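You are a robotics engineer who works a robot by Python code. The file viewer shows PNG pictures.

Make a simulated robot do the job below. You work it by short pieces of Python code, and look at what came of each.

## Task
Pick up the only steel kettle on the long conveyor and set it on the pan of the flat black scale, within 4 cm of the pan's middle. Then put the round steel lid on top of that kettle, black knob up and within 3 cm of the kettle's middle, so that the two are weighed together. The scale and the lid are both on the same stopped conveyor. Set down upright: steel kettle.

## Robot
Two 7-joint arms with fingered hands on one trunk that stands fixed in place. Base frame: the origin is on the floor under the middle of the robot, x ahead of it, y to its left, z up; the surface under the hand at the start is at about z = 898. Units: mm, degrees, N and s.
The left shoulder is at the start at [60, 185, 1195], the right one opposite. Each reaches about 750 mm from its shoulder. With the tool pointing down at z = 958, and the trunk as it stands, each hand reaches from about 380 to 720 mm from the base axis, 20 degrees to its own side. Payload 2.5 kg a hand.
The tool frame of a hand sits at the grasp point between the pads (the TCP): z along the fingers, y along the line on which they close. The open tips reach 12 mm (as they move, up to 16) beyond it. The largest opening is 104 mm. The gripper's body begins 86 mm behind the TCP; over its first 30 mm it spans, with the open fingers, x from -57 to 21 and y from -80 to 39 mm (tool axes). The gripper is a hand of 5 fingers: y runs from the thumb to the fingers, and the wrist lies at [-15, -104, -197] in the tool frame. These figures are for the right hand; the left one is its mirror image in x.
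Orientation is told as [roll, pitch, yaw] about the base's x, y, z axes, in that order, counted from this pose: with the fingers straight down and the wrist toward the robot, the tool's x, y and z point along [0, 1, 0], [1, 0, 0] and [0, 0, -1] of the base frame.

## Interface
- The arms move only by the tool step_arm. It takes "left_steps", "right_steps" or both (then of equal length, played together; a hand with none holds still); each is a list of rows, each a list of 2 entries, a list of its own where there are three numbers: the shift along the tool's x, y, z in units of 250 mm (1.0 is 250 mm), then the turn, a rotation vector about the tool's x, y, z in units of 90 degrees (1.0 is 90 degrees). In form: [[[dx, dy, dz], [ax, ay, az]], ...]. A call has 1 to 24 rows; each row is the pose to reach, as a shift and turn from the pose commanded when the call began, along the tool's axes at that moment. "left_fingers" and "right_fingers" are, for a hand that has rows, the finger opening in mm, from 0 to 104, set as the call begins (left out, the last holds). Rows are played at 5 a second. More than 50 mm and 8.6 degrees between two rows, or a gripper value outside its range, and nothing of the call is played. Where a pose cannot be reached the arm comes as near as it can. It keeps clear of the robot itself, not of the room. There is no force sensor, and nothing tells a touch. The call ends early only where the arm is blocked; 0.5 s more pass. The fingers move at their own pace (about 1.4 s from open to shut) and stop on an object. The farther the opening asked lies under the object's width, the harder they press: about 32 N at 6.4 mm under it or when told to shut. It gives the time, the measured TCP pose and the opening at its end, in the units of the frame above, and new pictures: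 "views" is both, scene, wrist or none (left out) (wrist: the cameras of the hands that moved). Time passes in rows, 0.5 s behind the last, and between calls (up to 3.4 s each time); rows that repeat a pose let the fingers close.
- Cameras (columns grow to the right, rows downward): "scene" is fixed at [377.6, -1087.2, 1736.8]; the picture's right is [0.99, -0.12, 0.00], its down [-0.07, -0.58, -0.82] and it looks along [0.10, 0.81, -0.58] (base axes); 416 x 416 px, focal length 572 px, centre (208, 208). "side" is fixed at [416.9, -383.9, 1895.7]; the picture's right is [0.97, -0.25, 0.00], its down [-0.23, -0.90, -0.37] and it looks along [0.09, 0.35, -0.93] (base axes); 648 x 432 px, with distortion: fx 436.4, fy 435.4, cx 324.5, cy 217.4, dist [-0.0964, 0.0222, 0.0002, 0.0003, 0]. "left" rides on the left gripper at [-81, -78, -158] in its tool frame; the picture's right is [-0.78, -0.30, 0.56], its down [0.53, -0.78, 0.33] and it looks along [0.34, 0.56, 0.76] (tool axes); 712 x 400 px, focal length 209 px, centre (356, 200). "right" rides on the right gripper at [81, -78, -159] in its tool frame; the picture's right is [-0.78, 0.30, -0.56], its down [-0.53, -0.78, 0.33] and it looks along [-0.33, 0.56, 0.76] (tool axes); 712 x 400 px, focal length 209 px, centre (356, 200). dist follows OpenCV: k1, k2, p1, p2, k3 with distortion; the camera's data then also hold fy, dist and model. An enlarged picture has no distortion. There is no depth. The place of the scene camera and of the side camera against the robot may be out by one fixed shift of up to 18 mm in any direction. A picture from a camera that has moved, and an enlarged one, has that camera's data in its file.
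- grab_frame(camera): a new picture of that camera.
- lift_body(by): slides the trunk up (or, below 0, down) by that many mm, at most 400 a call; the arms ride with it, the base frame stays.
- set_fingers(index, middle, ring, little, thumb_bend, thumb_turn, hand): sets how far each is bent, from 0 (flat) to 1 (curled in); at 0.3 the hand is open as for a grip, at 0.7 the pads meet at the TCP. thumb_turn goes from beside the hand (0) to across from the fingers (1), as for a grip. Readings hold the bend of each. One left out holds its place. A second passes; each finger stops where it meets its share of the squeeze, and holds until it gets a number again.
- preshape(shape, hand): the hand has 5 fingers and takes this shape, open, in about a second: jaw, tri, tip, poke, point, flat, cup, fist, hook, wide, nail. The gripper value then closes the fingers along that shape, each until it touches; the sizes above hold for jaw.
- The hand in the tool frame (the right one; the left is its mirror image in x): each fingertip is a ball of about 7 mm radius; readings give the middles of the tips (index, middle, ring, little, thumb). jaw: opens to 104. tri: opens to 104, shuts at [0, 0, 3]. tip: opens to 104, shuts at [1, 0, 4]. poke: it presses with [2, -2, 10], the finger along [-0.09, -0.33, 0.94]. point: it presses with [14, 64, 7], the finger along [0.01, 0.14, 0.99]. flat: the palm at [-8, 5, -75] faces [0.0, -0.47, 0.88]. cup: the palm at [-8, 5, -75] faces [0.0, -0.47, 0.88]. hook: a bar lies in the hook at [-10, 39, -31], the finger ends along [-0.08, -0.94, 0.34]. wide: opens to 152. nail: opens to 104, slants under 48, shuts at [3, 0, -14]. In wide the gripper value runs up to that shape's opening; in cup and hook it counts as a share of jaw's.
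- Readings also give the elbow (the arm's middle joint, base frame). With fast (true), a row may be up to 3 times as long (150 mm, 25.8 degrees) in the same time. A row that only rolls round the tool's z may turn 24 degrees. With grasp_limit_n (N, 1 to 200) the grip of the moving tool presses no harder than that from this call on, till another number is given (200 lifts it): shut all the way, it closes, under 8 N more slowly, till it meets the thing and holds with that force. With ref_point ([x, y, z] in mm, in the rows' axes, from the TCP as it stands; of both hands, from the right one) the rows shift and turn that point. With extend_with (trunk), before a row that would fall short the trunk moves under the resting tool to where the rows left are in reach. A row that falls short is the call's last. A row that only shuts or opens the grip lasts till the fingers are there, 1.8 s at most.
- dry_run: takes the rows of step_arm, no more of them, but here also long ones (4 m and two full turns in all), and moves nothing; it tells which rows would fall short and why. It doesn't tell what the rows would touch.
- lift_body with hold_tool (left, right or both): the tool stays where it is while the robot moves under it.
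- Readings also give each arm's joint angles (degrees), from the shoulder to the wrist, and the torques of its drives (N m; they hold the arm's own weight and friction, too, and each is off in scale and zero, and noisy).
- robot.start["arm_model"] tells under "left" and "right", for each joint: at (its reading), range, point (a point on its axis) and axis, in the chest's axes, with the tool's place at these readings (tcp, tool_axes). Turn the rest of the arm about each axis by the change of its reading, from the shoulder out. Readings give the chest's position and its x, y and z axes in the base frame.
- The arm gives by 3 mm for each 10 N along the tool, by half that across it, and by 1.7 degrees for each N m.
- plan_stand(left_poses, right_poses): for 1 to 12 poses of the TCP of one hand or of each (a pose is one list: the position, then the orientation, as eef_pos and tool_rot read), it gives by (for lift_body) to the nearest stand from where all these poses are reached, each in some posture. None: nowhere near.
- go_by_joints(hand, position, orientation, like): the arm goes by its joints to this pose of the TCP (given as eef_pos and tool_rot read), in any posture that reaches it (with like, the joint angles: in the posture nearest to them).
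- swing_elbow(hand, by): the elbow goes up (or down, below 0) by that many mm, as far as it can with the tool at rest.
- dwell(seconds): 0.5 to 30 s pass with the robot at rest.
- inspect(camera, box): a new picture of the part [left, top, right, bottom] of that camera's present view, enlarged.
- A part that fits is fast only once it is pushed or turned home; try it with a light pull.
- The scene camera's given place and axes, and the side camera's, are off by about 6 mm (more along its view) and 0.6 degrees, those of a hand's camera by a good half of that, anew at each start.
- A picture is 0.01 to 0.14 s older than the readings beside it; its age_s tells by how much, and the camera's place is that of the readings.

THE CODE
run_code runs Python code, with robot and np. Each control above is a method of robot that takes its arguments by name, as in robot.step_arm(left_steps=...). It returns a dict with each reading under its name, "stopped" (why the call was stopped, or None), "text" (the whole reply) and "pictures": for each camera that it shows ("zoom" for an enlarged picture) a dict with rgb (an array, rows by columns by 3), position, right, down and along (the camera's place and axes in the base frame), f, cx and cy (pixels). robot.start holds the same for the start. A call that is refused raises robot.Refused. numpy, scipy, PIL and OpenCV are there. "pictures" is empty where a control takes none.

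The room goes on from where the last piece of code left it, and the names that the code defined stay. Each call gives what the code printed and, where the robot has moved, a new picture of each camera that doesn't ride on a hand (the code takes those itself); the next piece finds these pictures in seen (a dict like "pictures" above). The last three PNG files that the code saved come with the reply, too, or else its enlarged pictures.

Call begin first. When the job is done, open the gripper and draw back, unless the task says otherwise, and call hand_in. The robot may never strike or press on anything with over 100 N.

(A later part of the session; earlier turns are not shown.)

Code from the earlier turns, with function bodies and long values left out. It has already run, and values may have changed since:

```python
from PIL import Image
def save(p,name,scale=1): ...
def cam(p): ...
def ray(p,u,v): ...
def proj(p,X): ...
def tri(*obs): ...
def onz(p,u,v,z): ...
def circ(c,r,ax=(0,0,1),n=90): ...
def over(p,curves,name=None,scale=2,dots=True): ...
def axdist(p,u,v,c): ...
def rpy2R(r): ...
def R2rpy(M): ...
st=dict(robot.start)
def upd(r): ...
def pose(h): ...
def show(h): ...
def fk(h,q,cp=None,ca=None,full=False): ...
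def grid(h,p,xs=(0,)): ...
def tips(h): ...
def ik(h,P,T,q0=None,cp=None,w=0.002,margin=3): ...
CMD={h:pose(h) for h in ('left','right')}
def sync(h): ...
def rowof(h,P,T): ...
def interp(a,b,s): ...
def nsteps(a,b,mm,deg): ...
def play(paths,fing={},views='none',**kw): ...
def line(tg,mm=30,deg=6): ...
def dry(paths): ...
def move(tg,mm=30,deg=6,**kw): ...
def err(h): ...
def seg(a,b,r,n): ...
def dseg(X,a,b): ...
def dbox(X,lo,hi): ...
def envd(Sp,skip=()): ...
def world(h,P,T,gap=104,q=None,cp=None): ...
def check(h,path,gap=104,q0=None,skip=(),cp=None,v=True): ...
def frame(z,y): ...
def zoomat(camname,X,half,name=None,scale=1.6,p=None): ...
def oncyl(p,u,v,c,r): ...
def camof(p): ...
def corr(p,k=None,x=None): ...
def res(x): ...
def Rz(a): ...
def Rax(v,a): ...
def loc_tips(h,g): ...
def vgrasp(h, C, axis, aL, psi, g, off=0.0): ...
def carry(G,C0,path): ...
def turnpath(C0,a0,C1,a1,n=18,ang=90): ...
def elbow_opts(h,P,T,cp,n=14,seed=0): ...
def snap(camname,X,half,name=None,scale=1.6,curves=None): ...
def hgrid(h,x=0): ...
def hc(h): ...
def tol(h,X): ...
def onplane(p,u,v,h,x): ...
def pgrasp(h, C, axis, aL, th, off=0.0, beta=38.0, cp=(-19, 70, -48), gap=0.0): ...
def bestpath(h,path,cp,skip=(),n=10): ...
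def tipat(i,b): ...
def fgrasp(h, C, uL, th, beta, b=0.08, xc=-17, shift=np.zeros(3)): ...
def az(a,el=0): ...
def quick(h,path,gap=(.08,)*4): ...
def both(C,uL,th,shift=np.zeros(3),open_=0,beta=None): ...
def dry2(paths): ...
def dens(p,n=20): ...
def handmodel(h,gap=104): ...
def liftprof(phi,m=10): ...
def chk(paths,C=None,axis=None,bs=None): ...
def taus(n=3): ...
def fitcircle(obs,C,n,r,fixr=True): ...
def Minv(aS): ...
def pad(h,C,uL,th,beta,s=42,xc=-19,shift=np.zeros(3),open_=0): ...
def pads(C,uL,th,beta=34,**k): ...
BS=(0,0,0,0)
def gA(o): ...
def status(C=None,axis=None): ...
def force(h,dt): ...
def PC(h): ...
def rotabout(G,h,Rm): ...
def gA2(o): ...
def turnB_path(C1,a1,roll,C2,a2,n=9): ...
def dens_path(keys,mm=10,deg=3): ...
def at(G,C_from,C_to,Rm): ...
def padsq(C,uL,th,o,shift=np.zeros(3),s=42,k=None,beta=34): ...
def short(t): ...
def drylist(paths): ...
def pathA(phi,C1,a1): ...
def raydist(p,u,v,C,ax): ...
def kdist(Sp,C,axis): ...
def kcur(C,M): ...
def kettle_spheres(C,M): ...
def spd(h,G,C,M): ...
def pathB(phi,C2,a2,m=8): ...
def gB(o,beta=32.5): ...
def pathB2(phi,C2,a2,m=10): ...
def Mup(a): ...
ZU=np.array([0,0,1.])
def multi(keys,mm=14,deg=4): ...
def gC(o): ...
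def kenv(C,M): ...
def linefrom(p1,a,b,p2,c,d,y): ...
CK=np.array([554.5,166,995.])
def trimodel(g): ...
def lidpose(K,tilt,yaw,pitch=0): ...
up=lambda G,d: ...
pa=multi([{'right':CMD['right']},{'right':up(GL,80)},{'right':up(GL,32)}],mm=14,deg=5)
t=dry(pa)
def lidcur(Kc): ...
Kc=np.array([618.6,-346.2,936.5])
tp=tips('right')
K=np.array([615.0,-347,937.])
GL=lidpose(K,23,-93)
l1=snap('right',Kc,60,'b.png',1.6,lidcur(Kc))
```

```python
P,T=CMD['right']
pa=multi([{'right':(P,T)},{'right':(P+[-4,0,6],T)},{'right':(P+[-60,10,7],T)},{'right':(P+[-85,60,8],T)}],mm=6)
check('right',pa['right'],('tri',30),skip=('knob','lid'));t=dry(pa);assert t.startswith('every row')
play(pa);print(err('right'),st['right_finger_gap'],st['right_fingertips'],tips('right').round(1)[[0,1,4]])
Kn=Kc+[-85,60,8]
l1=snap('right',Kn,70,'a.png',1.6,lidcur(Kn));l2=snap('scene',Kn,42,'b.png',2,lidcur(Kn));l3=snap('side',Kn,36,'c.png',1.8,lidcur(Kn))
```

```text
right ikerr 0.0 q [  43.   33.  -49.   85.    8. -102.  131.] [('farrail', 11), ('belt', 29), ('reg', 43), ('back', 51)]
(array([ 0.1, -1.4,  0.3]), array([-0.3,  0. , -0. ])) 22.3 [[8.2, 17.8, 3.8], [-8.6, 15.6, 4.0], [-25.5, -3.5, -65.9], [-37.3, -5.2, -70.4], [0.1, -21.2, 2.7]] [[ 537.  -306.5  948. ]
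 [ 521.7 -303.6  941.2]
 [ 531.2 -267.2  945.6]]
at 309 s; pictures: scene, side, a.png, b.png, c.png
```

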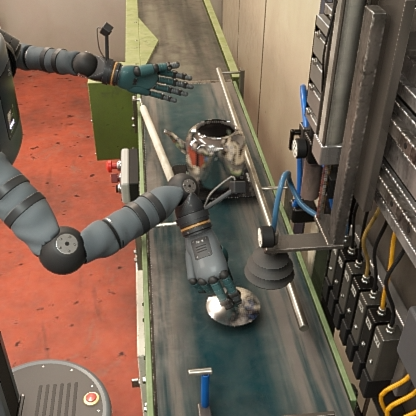

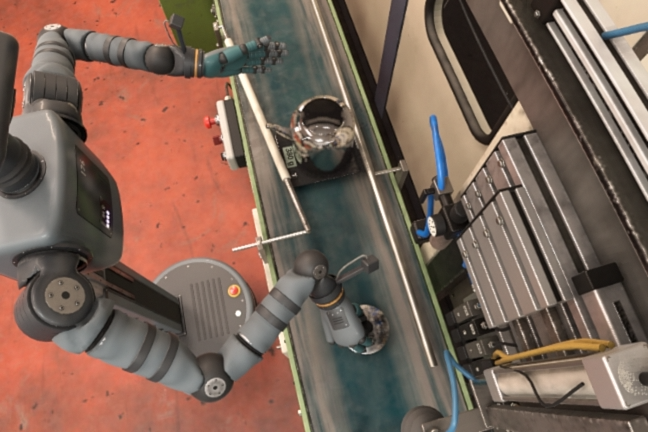

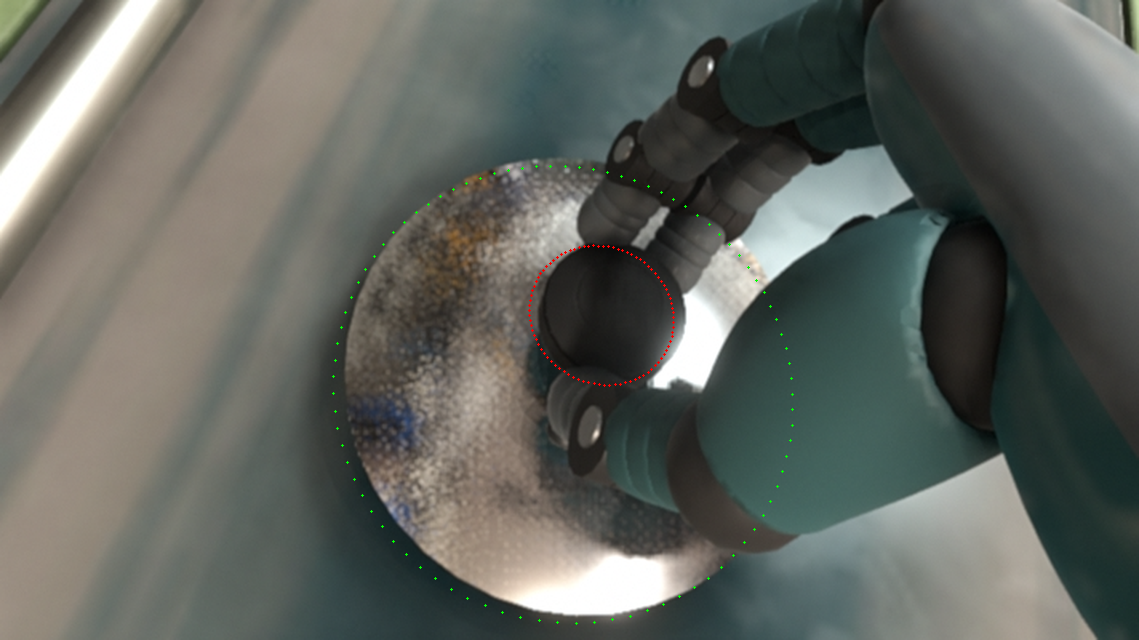

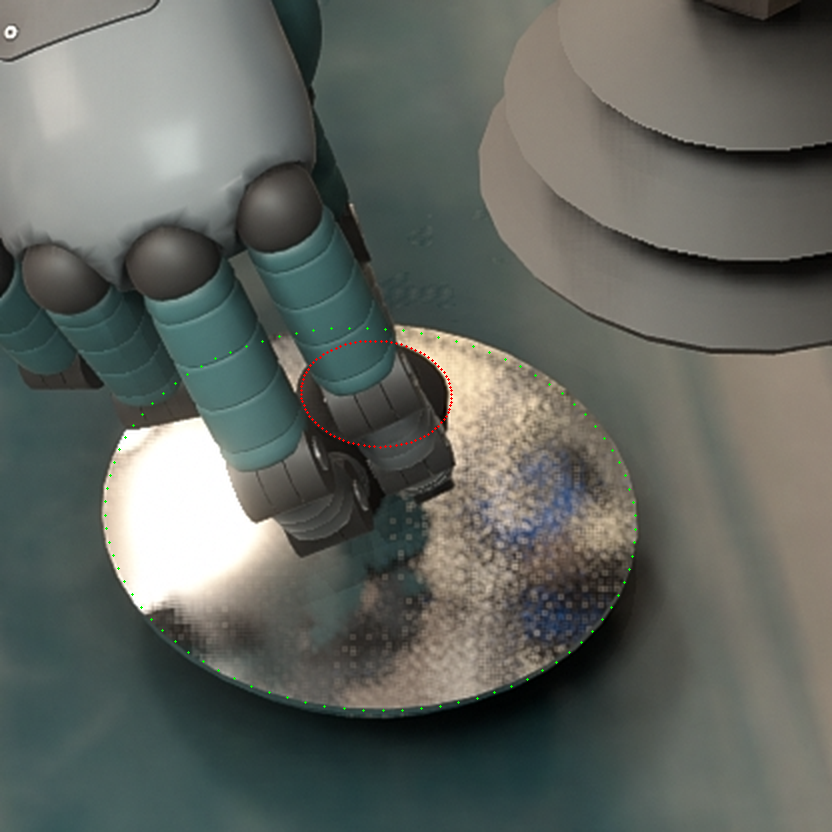

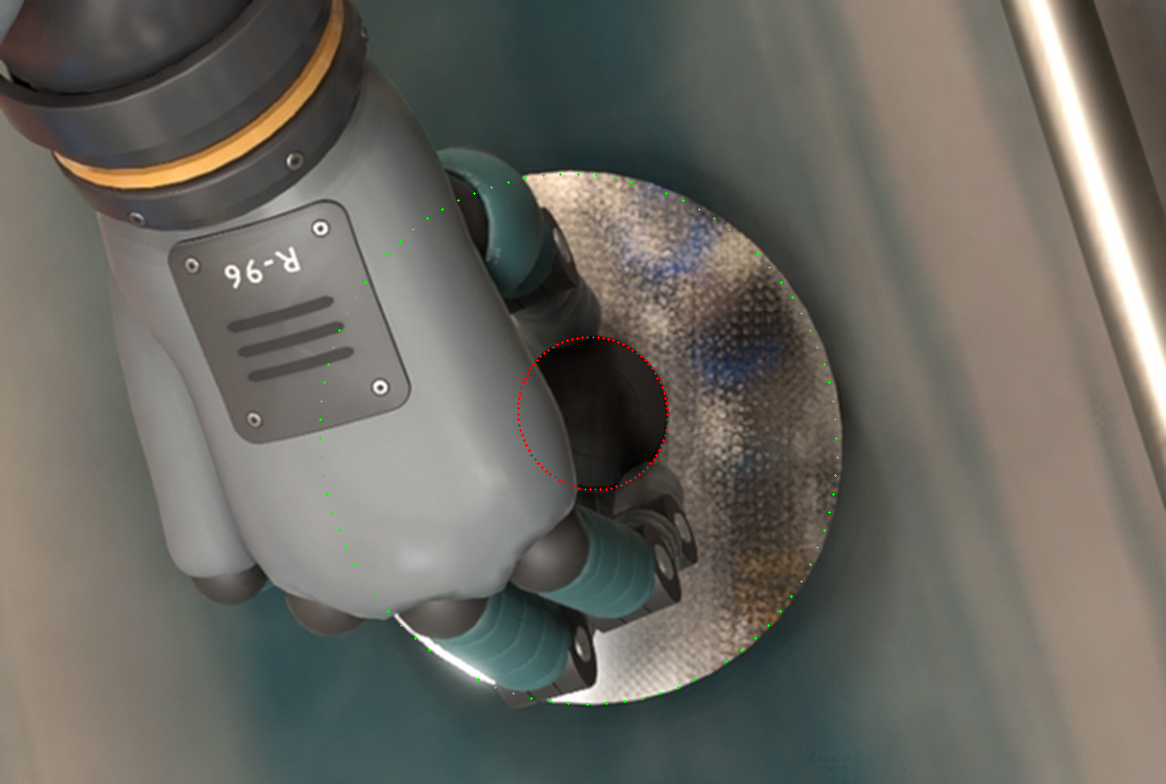

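```python
L0=Kn+[0,0,-27.5];GLid=CMD['right']
def lidat(Lc,yaw,Rm=np.eye(3)):return carry(GLid,L0,[(np.array(Lc,float),Rm@Rz(yaw))])[0]
keys=[(L0,np.eye(3)),(np.array([515,-230,960.]),Rz(20)),(np.array([515,-120,1030.]),Rz(45)),(np.array([525,0,1108.]),Rz(65)),(np.array([554,168,1108.]),Rz(85))]
kp=dens_path(keys,14,3.5);pa={'right':carry(GLid,L0,kp)};check('right',pa['right'],('tri',30),skip=('knob','lid'))
wl=world('left',*pose('left'),BS,st['left_joint angles'])
print('to left hand',min((np.linalg.norm(w[:,None,:3]-wl[None,:,:3],axis=2)-w[:,None,3]-wl[None,:,3]).min() for w in [world('right',*x,('tri',30)) for x in pa['right'][-6:]]))
print('lid to kettle',min(kdist(np.c_[np.vstack([circ(C,53),circ(C-[0,0,10],47)]),np.full(180,1.)],CK,ZU).min() for C,_ in kp))
t=dry(pa);print(short(t));assert t.startswith('every row')
play(pa);show('right');print(err('right'),st['right_fingertips'])
Lc=kp[-1][0];MC=np.array([554,168,1069.])
def cur2(Lc):return [circ(Lc,52.6),circ(MC,49.5),circ(Lc+[0,0,32.5],14.7)]
m1=snap('left',MC+[0,0,20],50,'a.png',1.8,cur2(Lc));m2=snap('scene',MC+[0,0,20],35,'b.png',2,cur2(Lc));m3=snap('right',MC+[0,0,20],85,'c.png',1.8,cur2(Lc))
```

```text
right ikerr 0.0 q [ 77. -10. -59.  64.  33. -81.  76.] [('belt', 41), ('reg', 89), ('farrail', 92), ('nearrail', 110)]
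to left hand 144.0720157164889
lid to kettle 29.0
every row is in reach
right pos [555.2, 163.4, 1136.7] rot [22.6, 0.0, -8.4] gap 22.3 bend [0.62, 0.63, 1.0, 1.0, 0.6, 1.0] 
  q [85.2, -6.1, -73.4, 64.9, 45.6, -75.3, 85.3] tau [10.97, -0.12, 3.64, 1.41, -0.63, 0.54, 0.04] elbow [326.7, -138.1, 1258.8] stopped None chest [5.1, 1.6, 1276.4]
(array([ 0.9,  0.3, -2.2]), array([-0.4,  0.1, -0.4])) [[8.2, 17.8, 3.8], [-8.6, 15.6, 4.0], [-25.5, -3.5, -65.9], [-37.3, -5.2, -70.4], [0.1, -21.2, 2.7]]
at 318 s; pictures: scene, side, a.png, b.png, c.png
```

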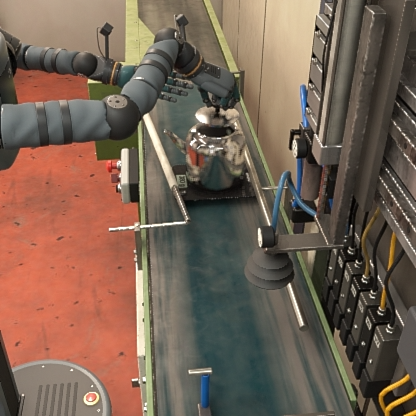

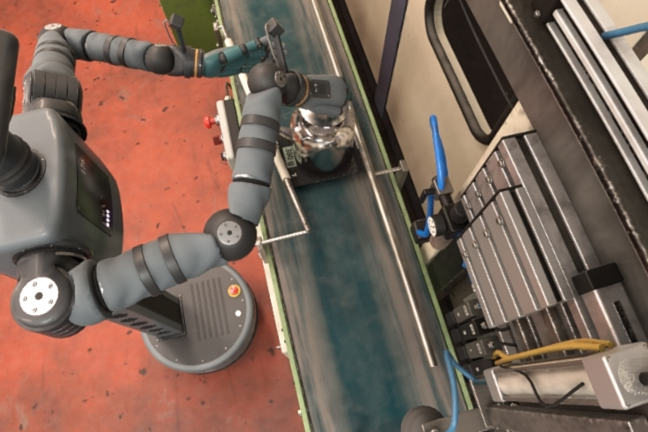

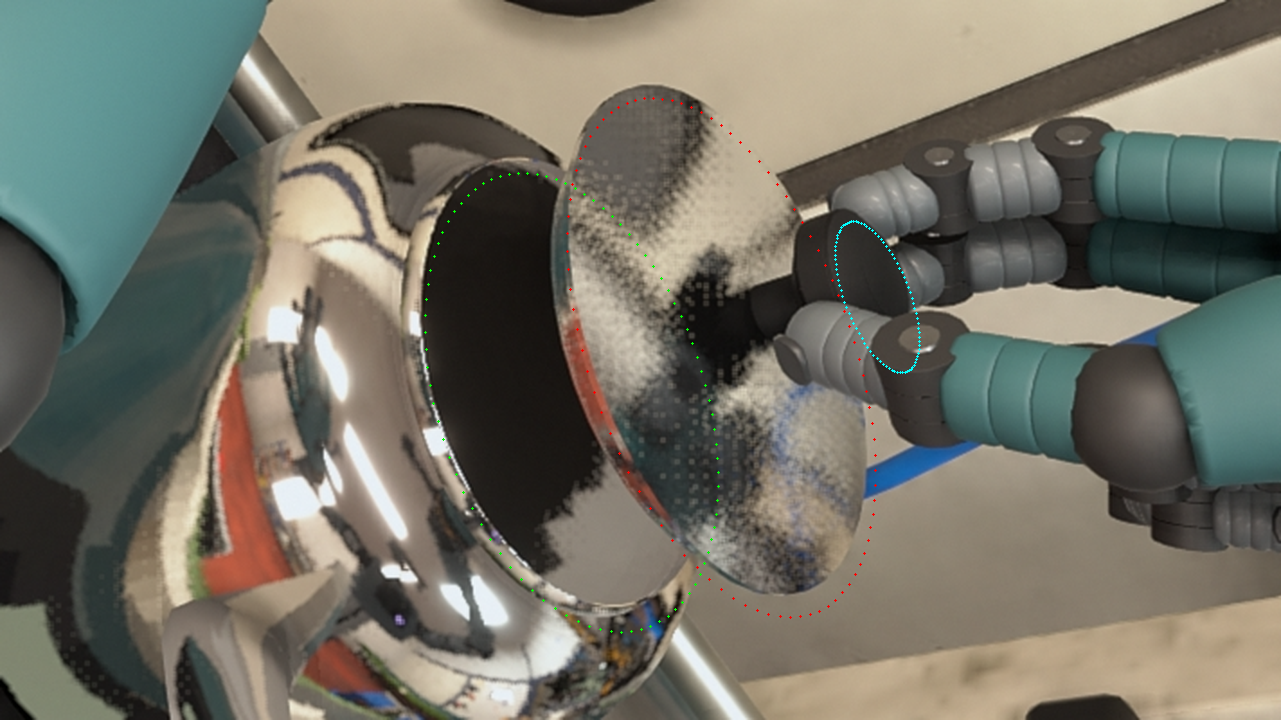

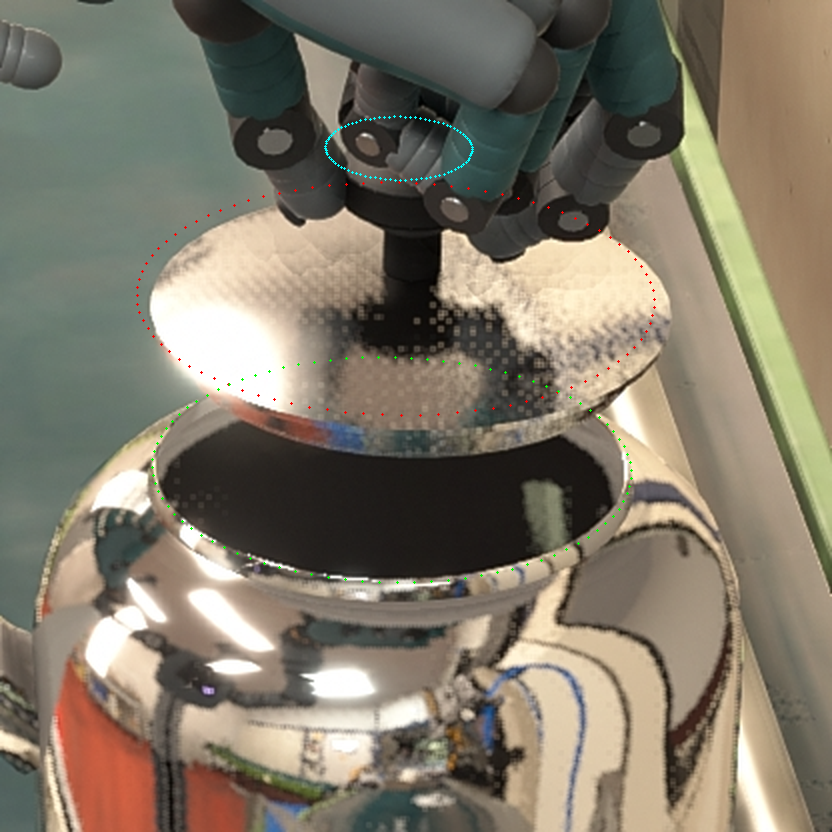

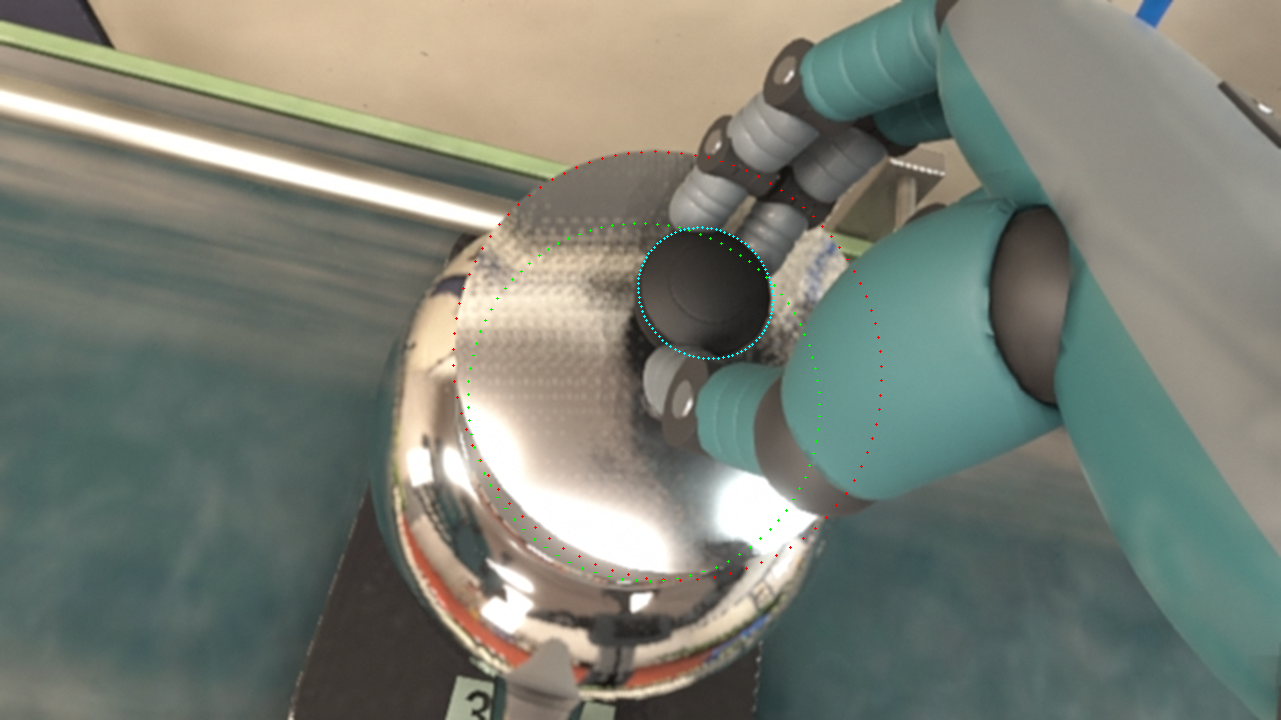

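```python
lid_obs=[(m1,1.8,[(650,85),(583,132),(567,240),(590,360),(650,490),(710,565),(778,594),(845,555),(865,460),(800,215),(730,132)]),(m2,2,[(150,308),(190,250),(672,315),(410,429),(280,411),(560,405),(620,243)])]
mouth_obs=[(m1,1.8,[(505,162),(440,200),(412,320),(435,445),(490,535),(560,597),(610,610),(680,580)]),(m2,2,[(152,475),(632,475),(390,583),(240,565),(540,565)])]
fl=fitcircle(lid_obs,Lc,[0,0,1],52.6,False);fm=fitcircle(mouth_obs,MC,[0,0,1],49,False);print(fl,fm)
print('skirt',fitcircle([(m1,1.8,[(551,240),(565,350),(610,465),(660,530)]),(m2,2,[(410,457),(290,440),(540,440),(225,408),(610,405)])],fl[0]-[0,0,9],fl[1],46,False))
print('with right cam',fitcircle(lid_obs+[(m3,1.8,[(640,152),(510,212),(455,350),(480,460),(560,545),(660,571)])],Lc,[0,0,1],52.6,False))
m4=snap('side',MC+[0,0,20],36,'a.png',2,[circ(fl[0],fl[2],fl[1]),circ(fm[0],fm[2],fm[1])])
over(m1,[circ(fl[0],fl[2],fl[1]),circ(fm[0],fm[2],fm[1])],'b.png',1.8);over(m2,[circ(fl[0],fl[2],fl[1]),circ(fm[0],fm[2],fm[1])],'c.png',2)
```

```text
(array([ 558.3,  168.9, 1105.7]), array([ 0.004, -0.015,  1.   ]), 52.5, np.float64(1.8)) (array([ 555.3,  171.4, 1066.8]), array([ 0.007, -0.003,  1.   ]), 49.4, np.float64(2.3))
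skirt (array([ 559. ,  170.3, 1096.8]), array([-0.014, -0.061,  0.998]), 46.5, np.float64(1.0))
with right cam (array([ 556.8,  169. , 1106. ]), array([ 0.009, -0.016,  1.   ]), 52.6, np.float64(2.6))
at 318 s; pictures: a.png, b.png, c.png
```

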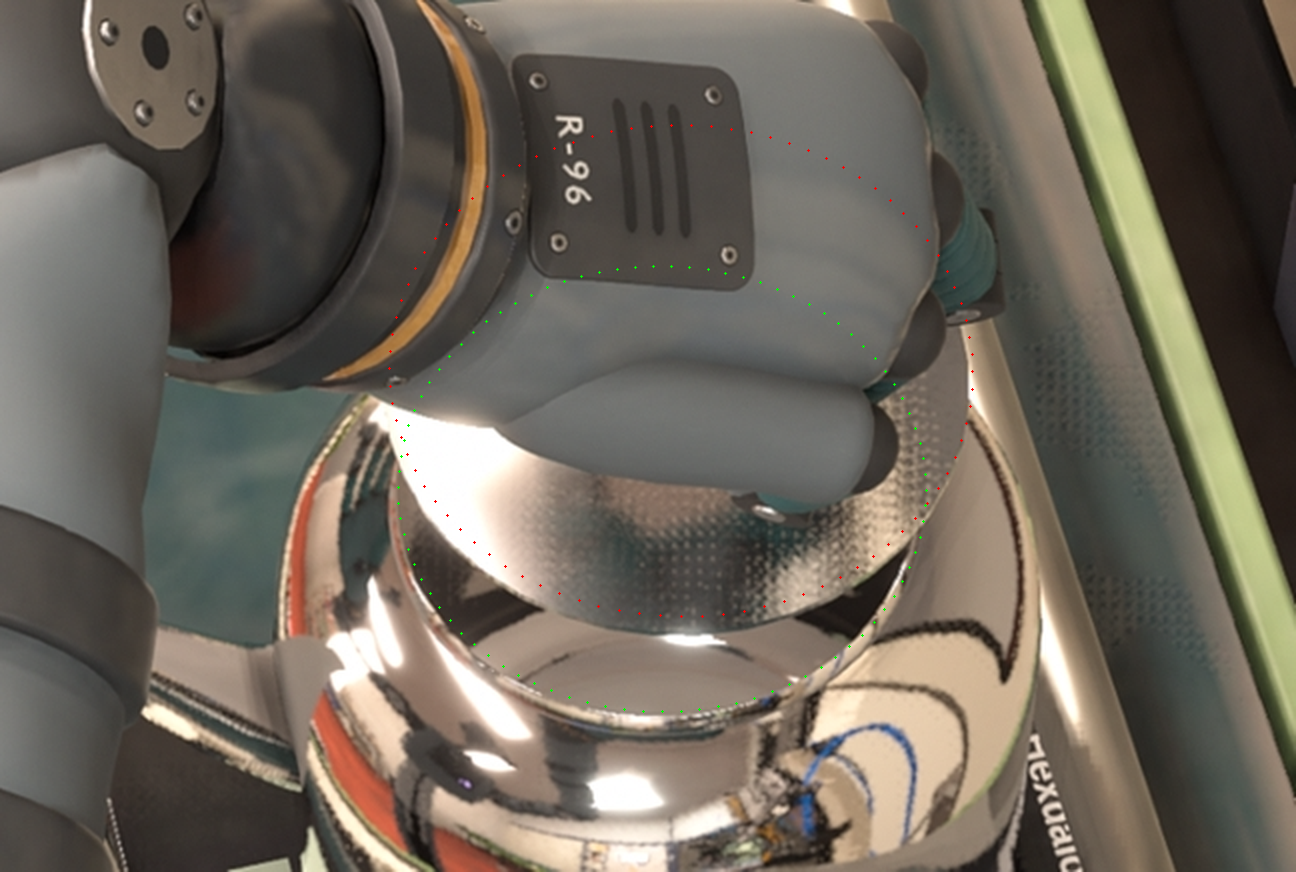

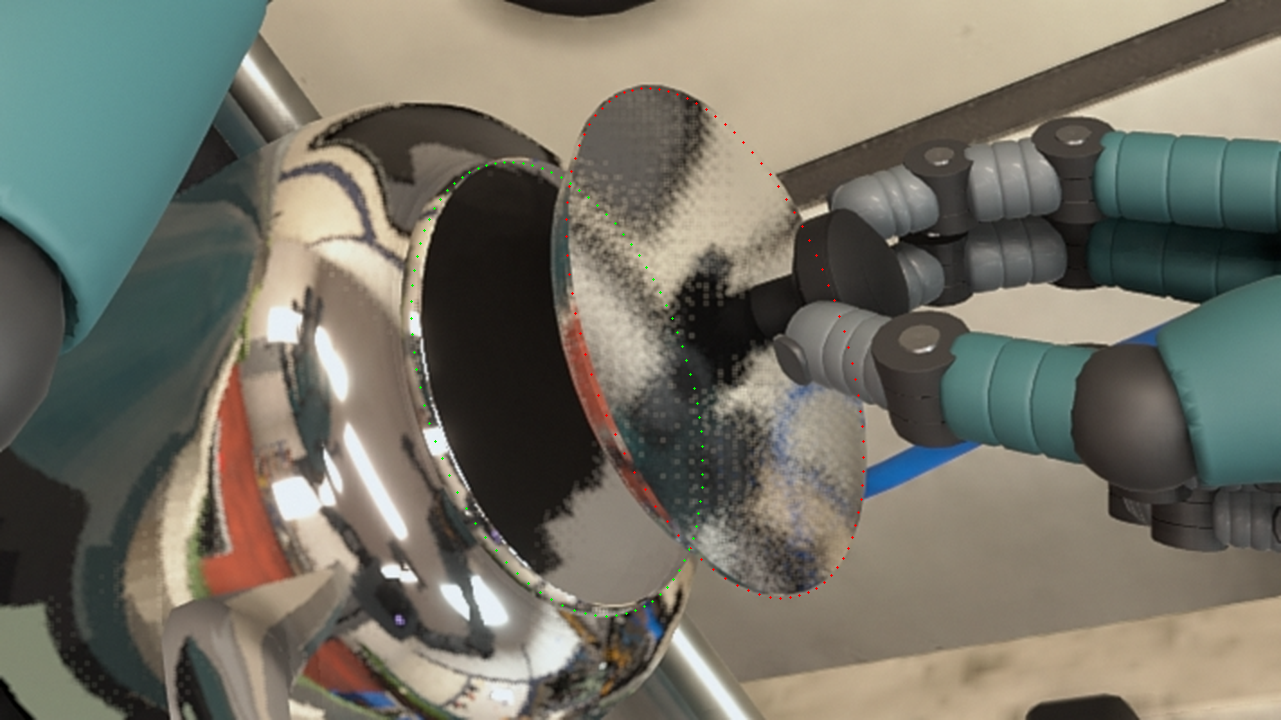

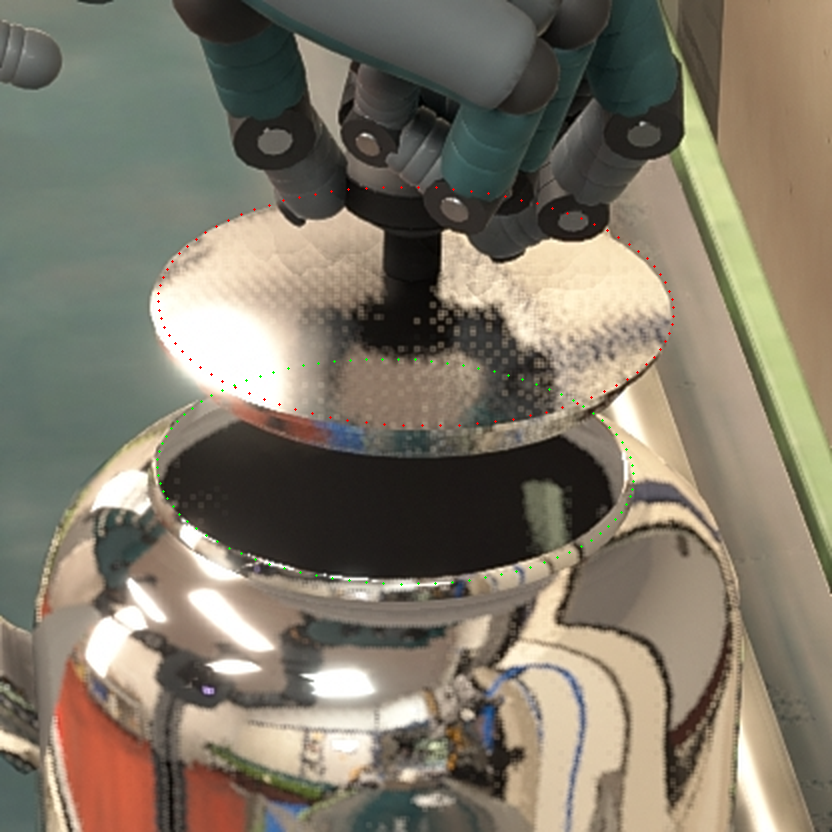

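```python
Pm0=pose('right')[0];lid0=fl[0].copy()
P,T=CMD['right'];move({'right':(P+[-3,2.6,-25],T)},mm=4)
def lidnow():return lid0+pose('right')[0]-Pm0
print(err('right'),lidnow()-fm[0])
cv=lambda:[circ(lidnow(),52.5),circ(fm[0],49.4),circ(lidnow()-[0,0,9],46.5)]
m1=snap('left',MC+[0,0,8],40,'a.png',1.8,cv());m2=snap('scene',MC+[0,0,8],35,'b.png',2,cv());m4=snap('side',MC+[0,0,8],36,'c.png',2,cv())
```

```text
(array([ 0.6,  1.6, -2.5]), array([-0.6,  0.1,  0.1])) [-0.3  1.4 13.6]
at 320 s; pictures: scene, side, a.png, b.png, c.png
```

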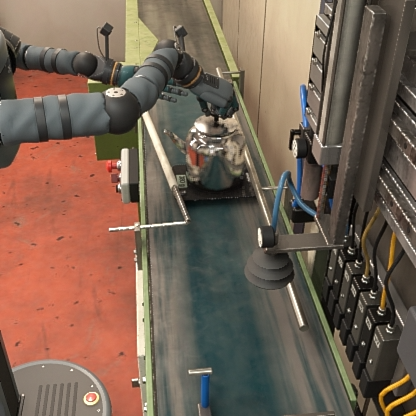

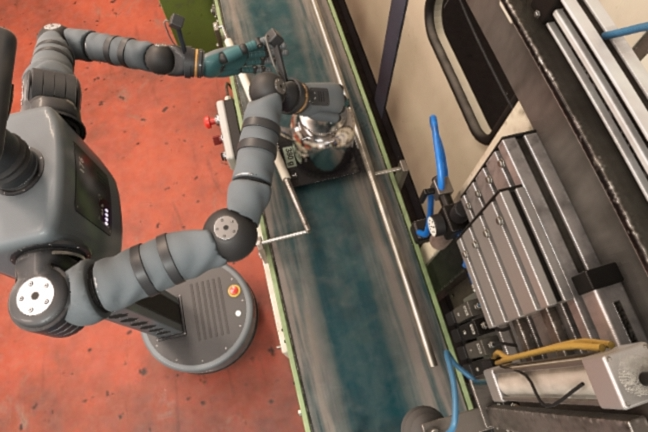

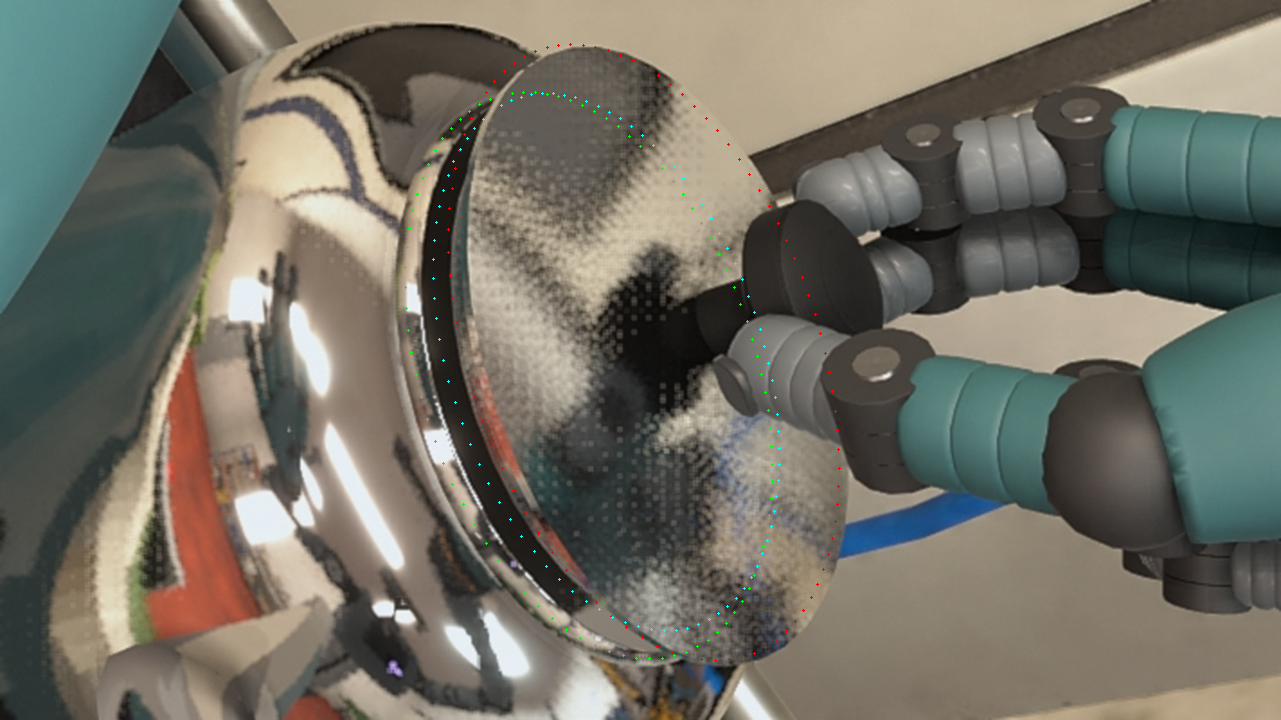

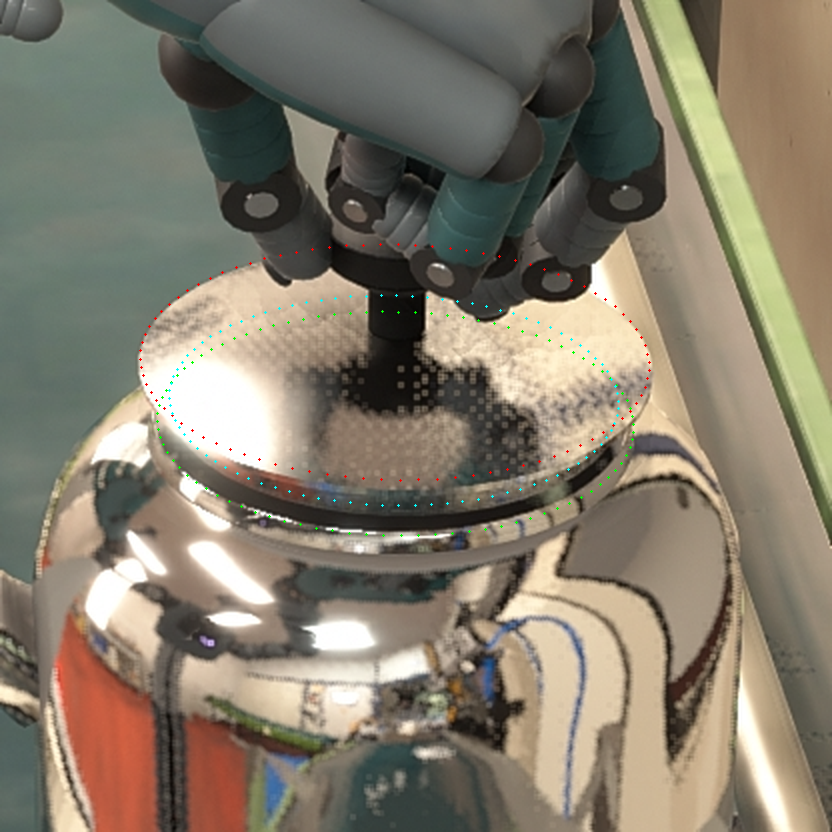

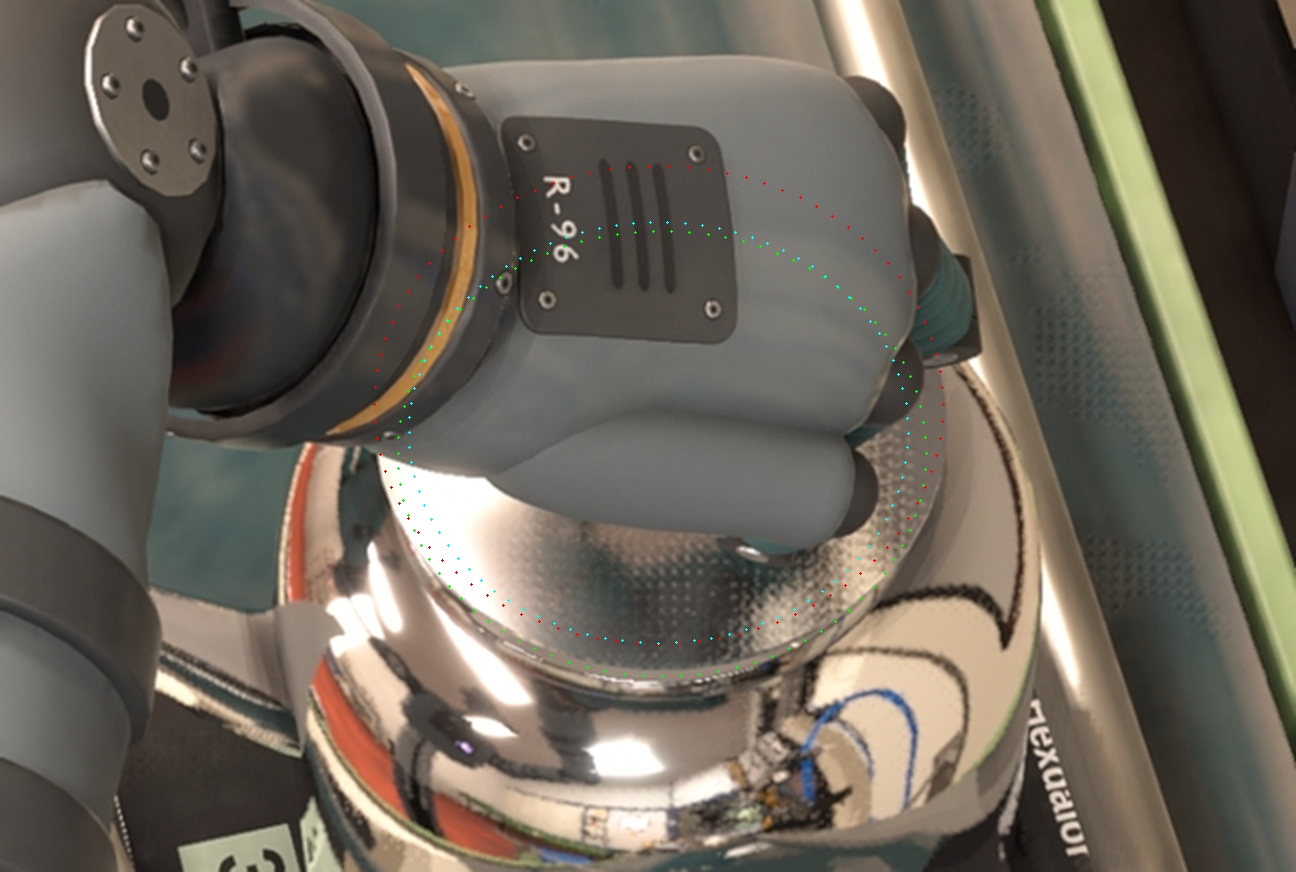

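```python
lid_obs=[(m1,1.8,[(585,46),(510,85),(472,170),(468,270),(490,390),(540,510),(620,615),(725,665),(810,625),(848,500),(770,200),(690,95)]),(m2,2,[(138,366),(185,300),(653,372),(395,488),(260,468),(540,465),(600,300)])]
mouth_obs=[(m1,1.8,[(470,112),(428,165),(410,300),(436,445),(490,548),(570,627),(640,657)]),(m2,2,[(152,428),(632,428),(390,537),(240,518),(540,519)])]
fl=fitcircle(lid_obs,lidnow(),[0,0,1],52.6,False);fm2=fitcircle(mouth_obs,fm[0],[0,0,1],49.4,False);print(fl,fm2)
off=fl[0]-(fm[0]+fm2[0])/2;print(off)
P,T=CMD['right'];P=P+[-off[0],-off[1],0];move({'right':(P,T)},mm=1)
ims=[]
def disp():
    z=robot.inspect(camera='scene',box=[168,168,196,196])['pictures']['zoom'];return Image.fromarray(z['rgb']).resize((200,200)).rotate(90)
for dz in (-4,-7,-9.5):
    move({'right':(P+[0,0,dz],T)},mm=1.5);ims.append(disp());print(dz,err('right'))
W=Image.new('RGB',(600,200));[W.paste(im,(200*i,0)) for i,im in enumerate(ims)];W.save('c.png')
m1=snap('left',MC+[0,0,8],40,'a.png',1.8,[circ(fm[0],49.4)]);m2=snap('scene',MC+[0,0,8],35,'b.png',2,[circ(fm[0],49.4)])
```

```text
(array([ 555.7,  170.4, 1081.1]), array([ 0.006, -0.012,  1.   ]), 52.6, np.float64(1.4)) (array([ 554.9,  172.3, 1067. ]), array([-0.004, -0.037,  0.999]), 49.4, np.float64(1.5))
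[ 0.6  -1.45 14.2 ]
-4 (array([ 0.2,  2.4, -2.5]), array([-0.6,  0.1,  0.1]))
-7 (array([0.7, 1. , 0.9]), array([-0.3,  0. , -0. ]))
-9.5 (array([0.8, 1.2, 2.9]), array([-0.3,  0. , -0. ]))
at 324 s; pictures: scene, side, c.png, a.png, b.png
```

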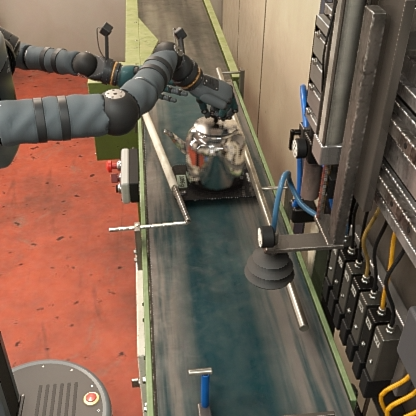

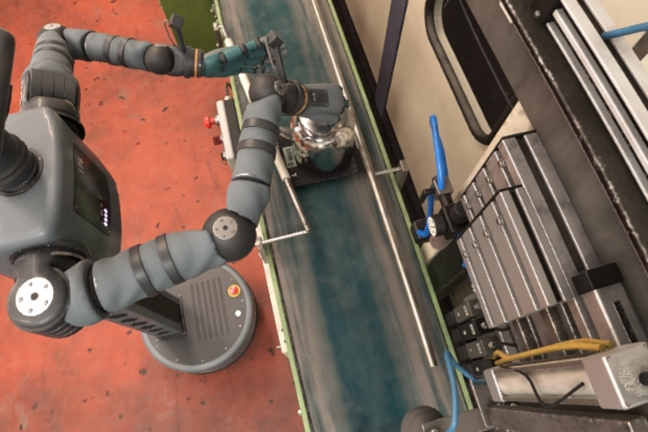

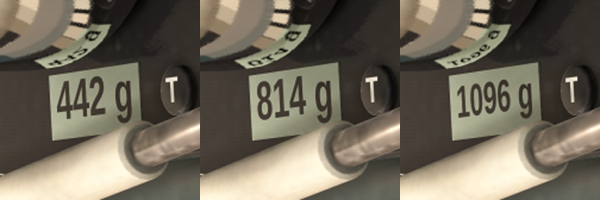

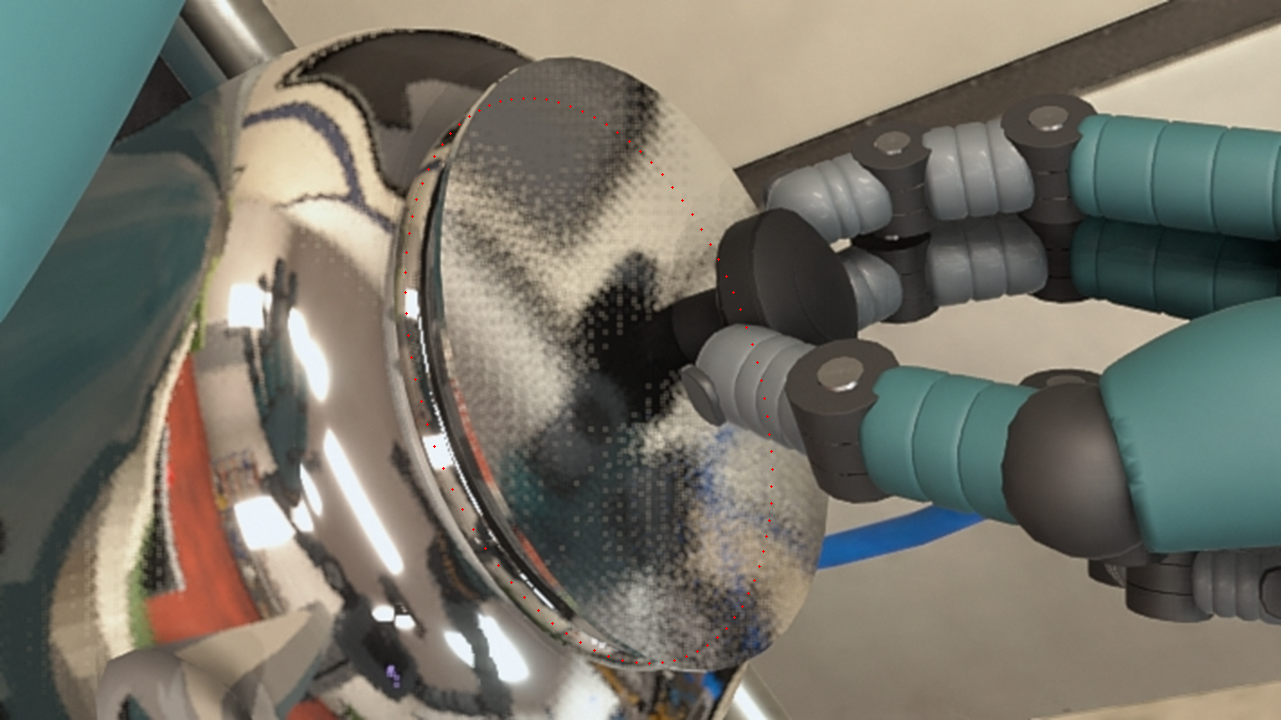

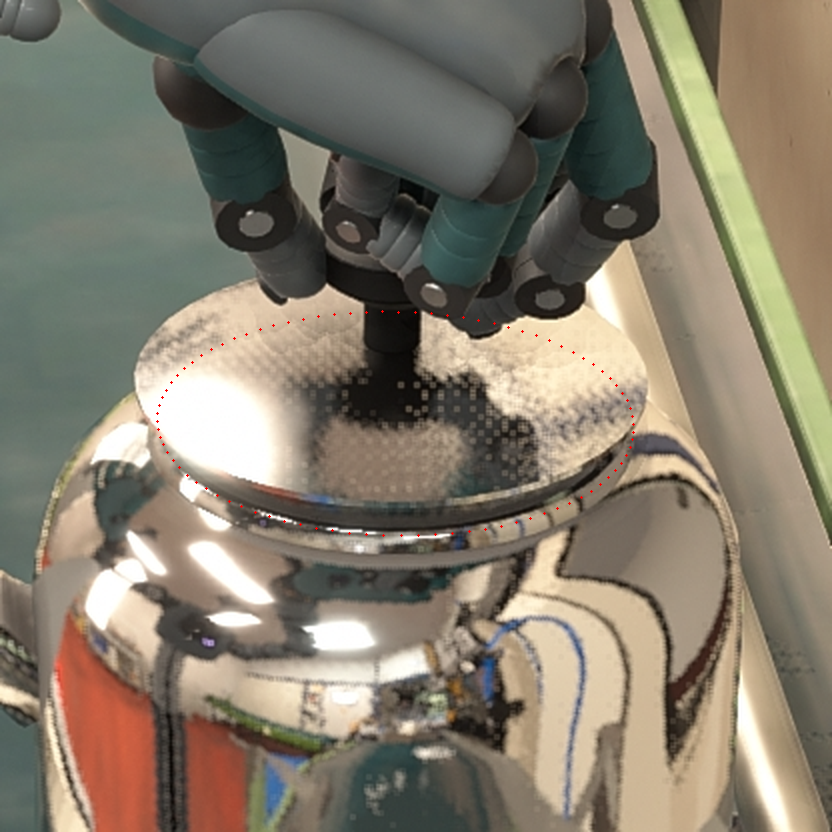

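```python
move({'right':(P+[0,0,-1.5],T)},mm=2);print(err('right'));Pb=P.copy();Tb=T.copy()
d=disp()
m1=snap('left',MC+[0,0,4],34,'a.png',2);m2=snap('scene',MC+[0,0,4],24,'b.png',2.6);m3=snap('right',MC+[0,0,4],70,'c.png',2)
im=Image.open('b.png');im.paste(d,(0,0));im.save('b.png')
```

```text
(array([ 0.8,  1.3, -2.5]), array([-0.4,  0.2,  0. ]))
at 326 s; pictures: scene, side, a.png, c.png, b.png
```

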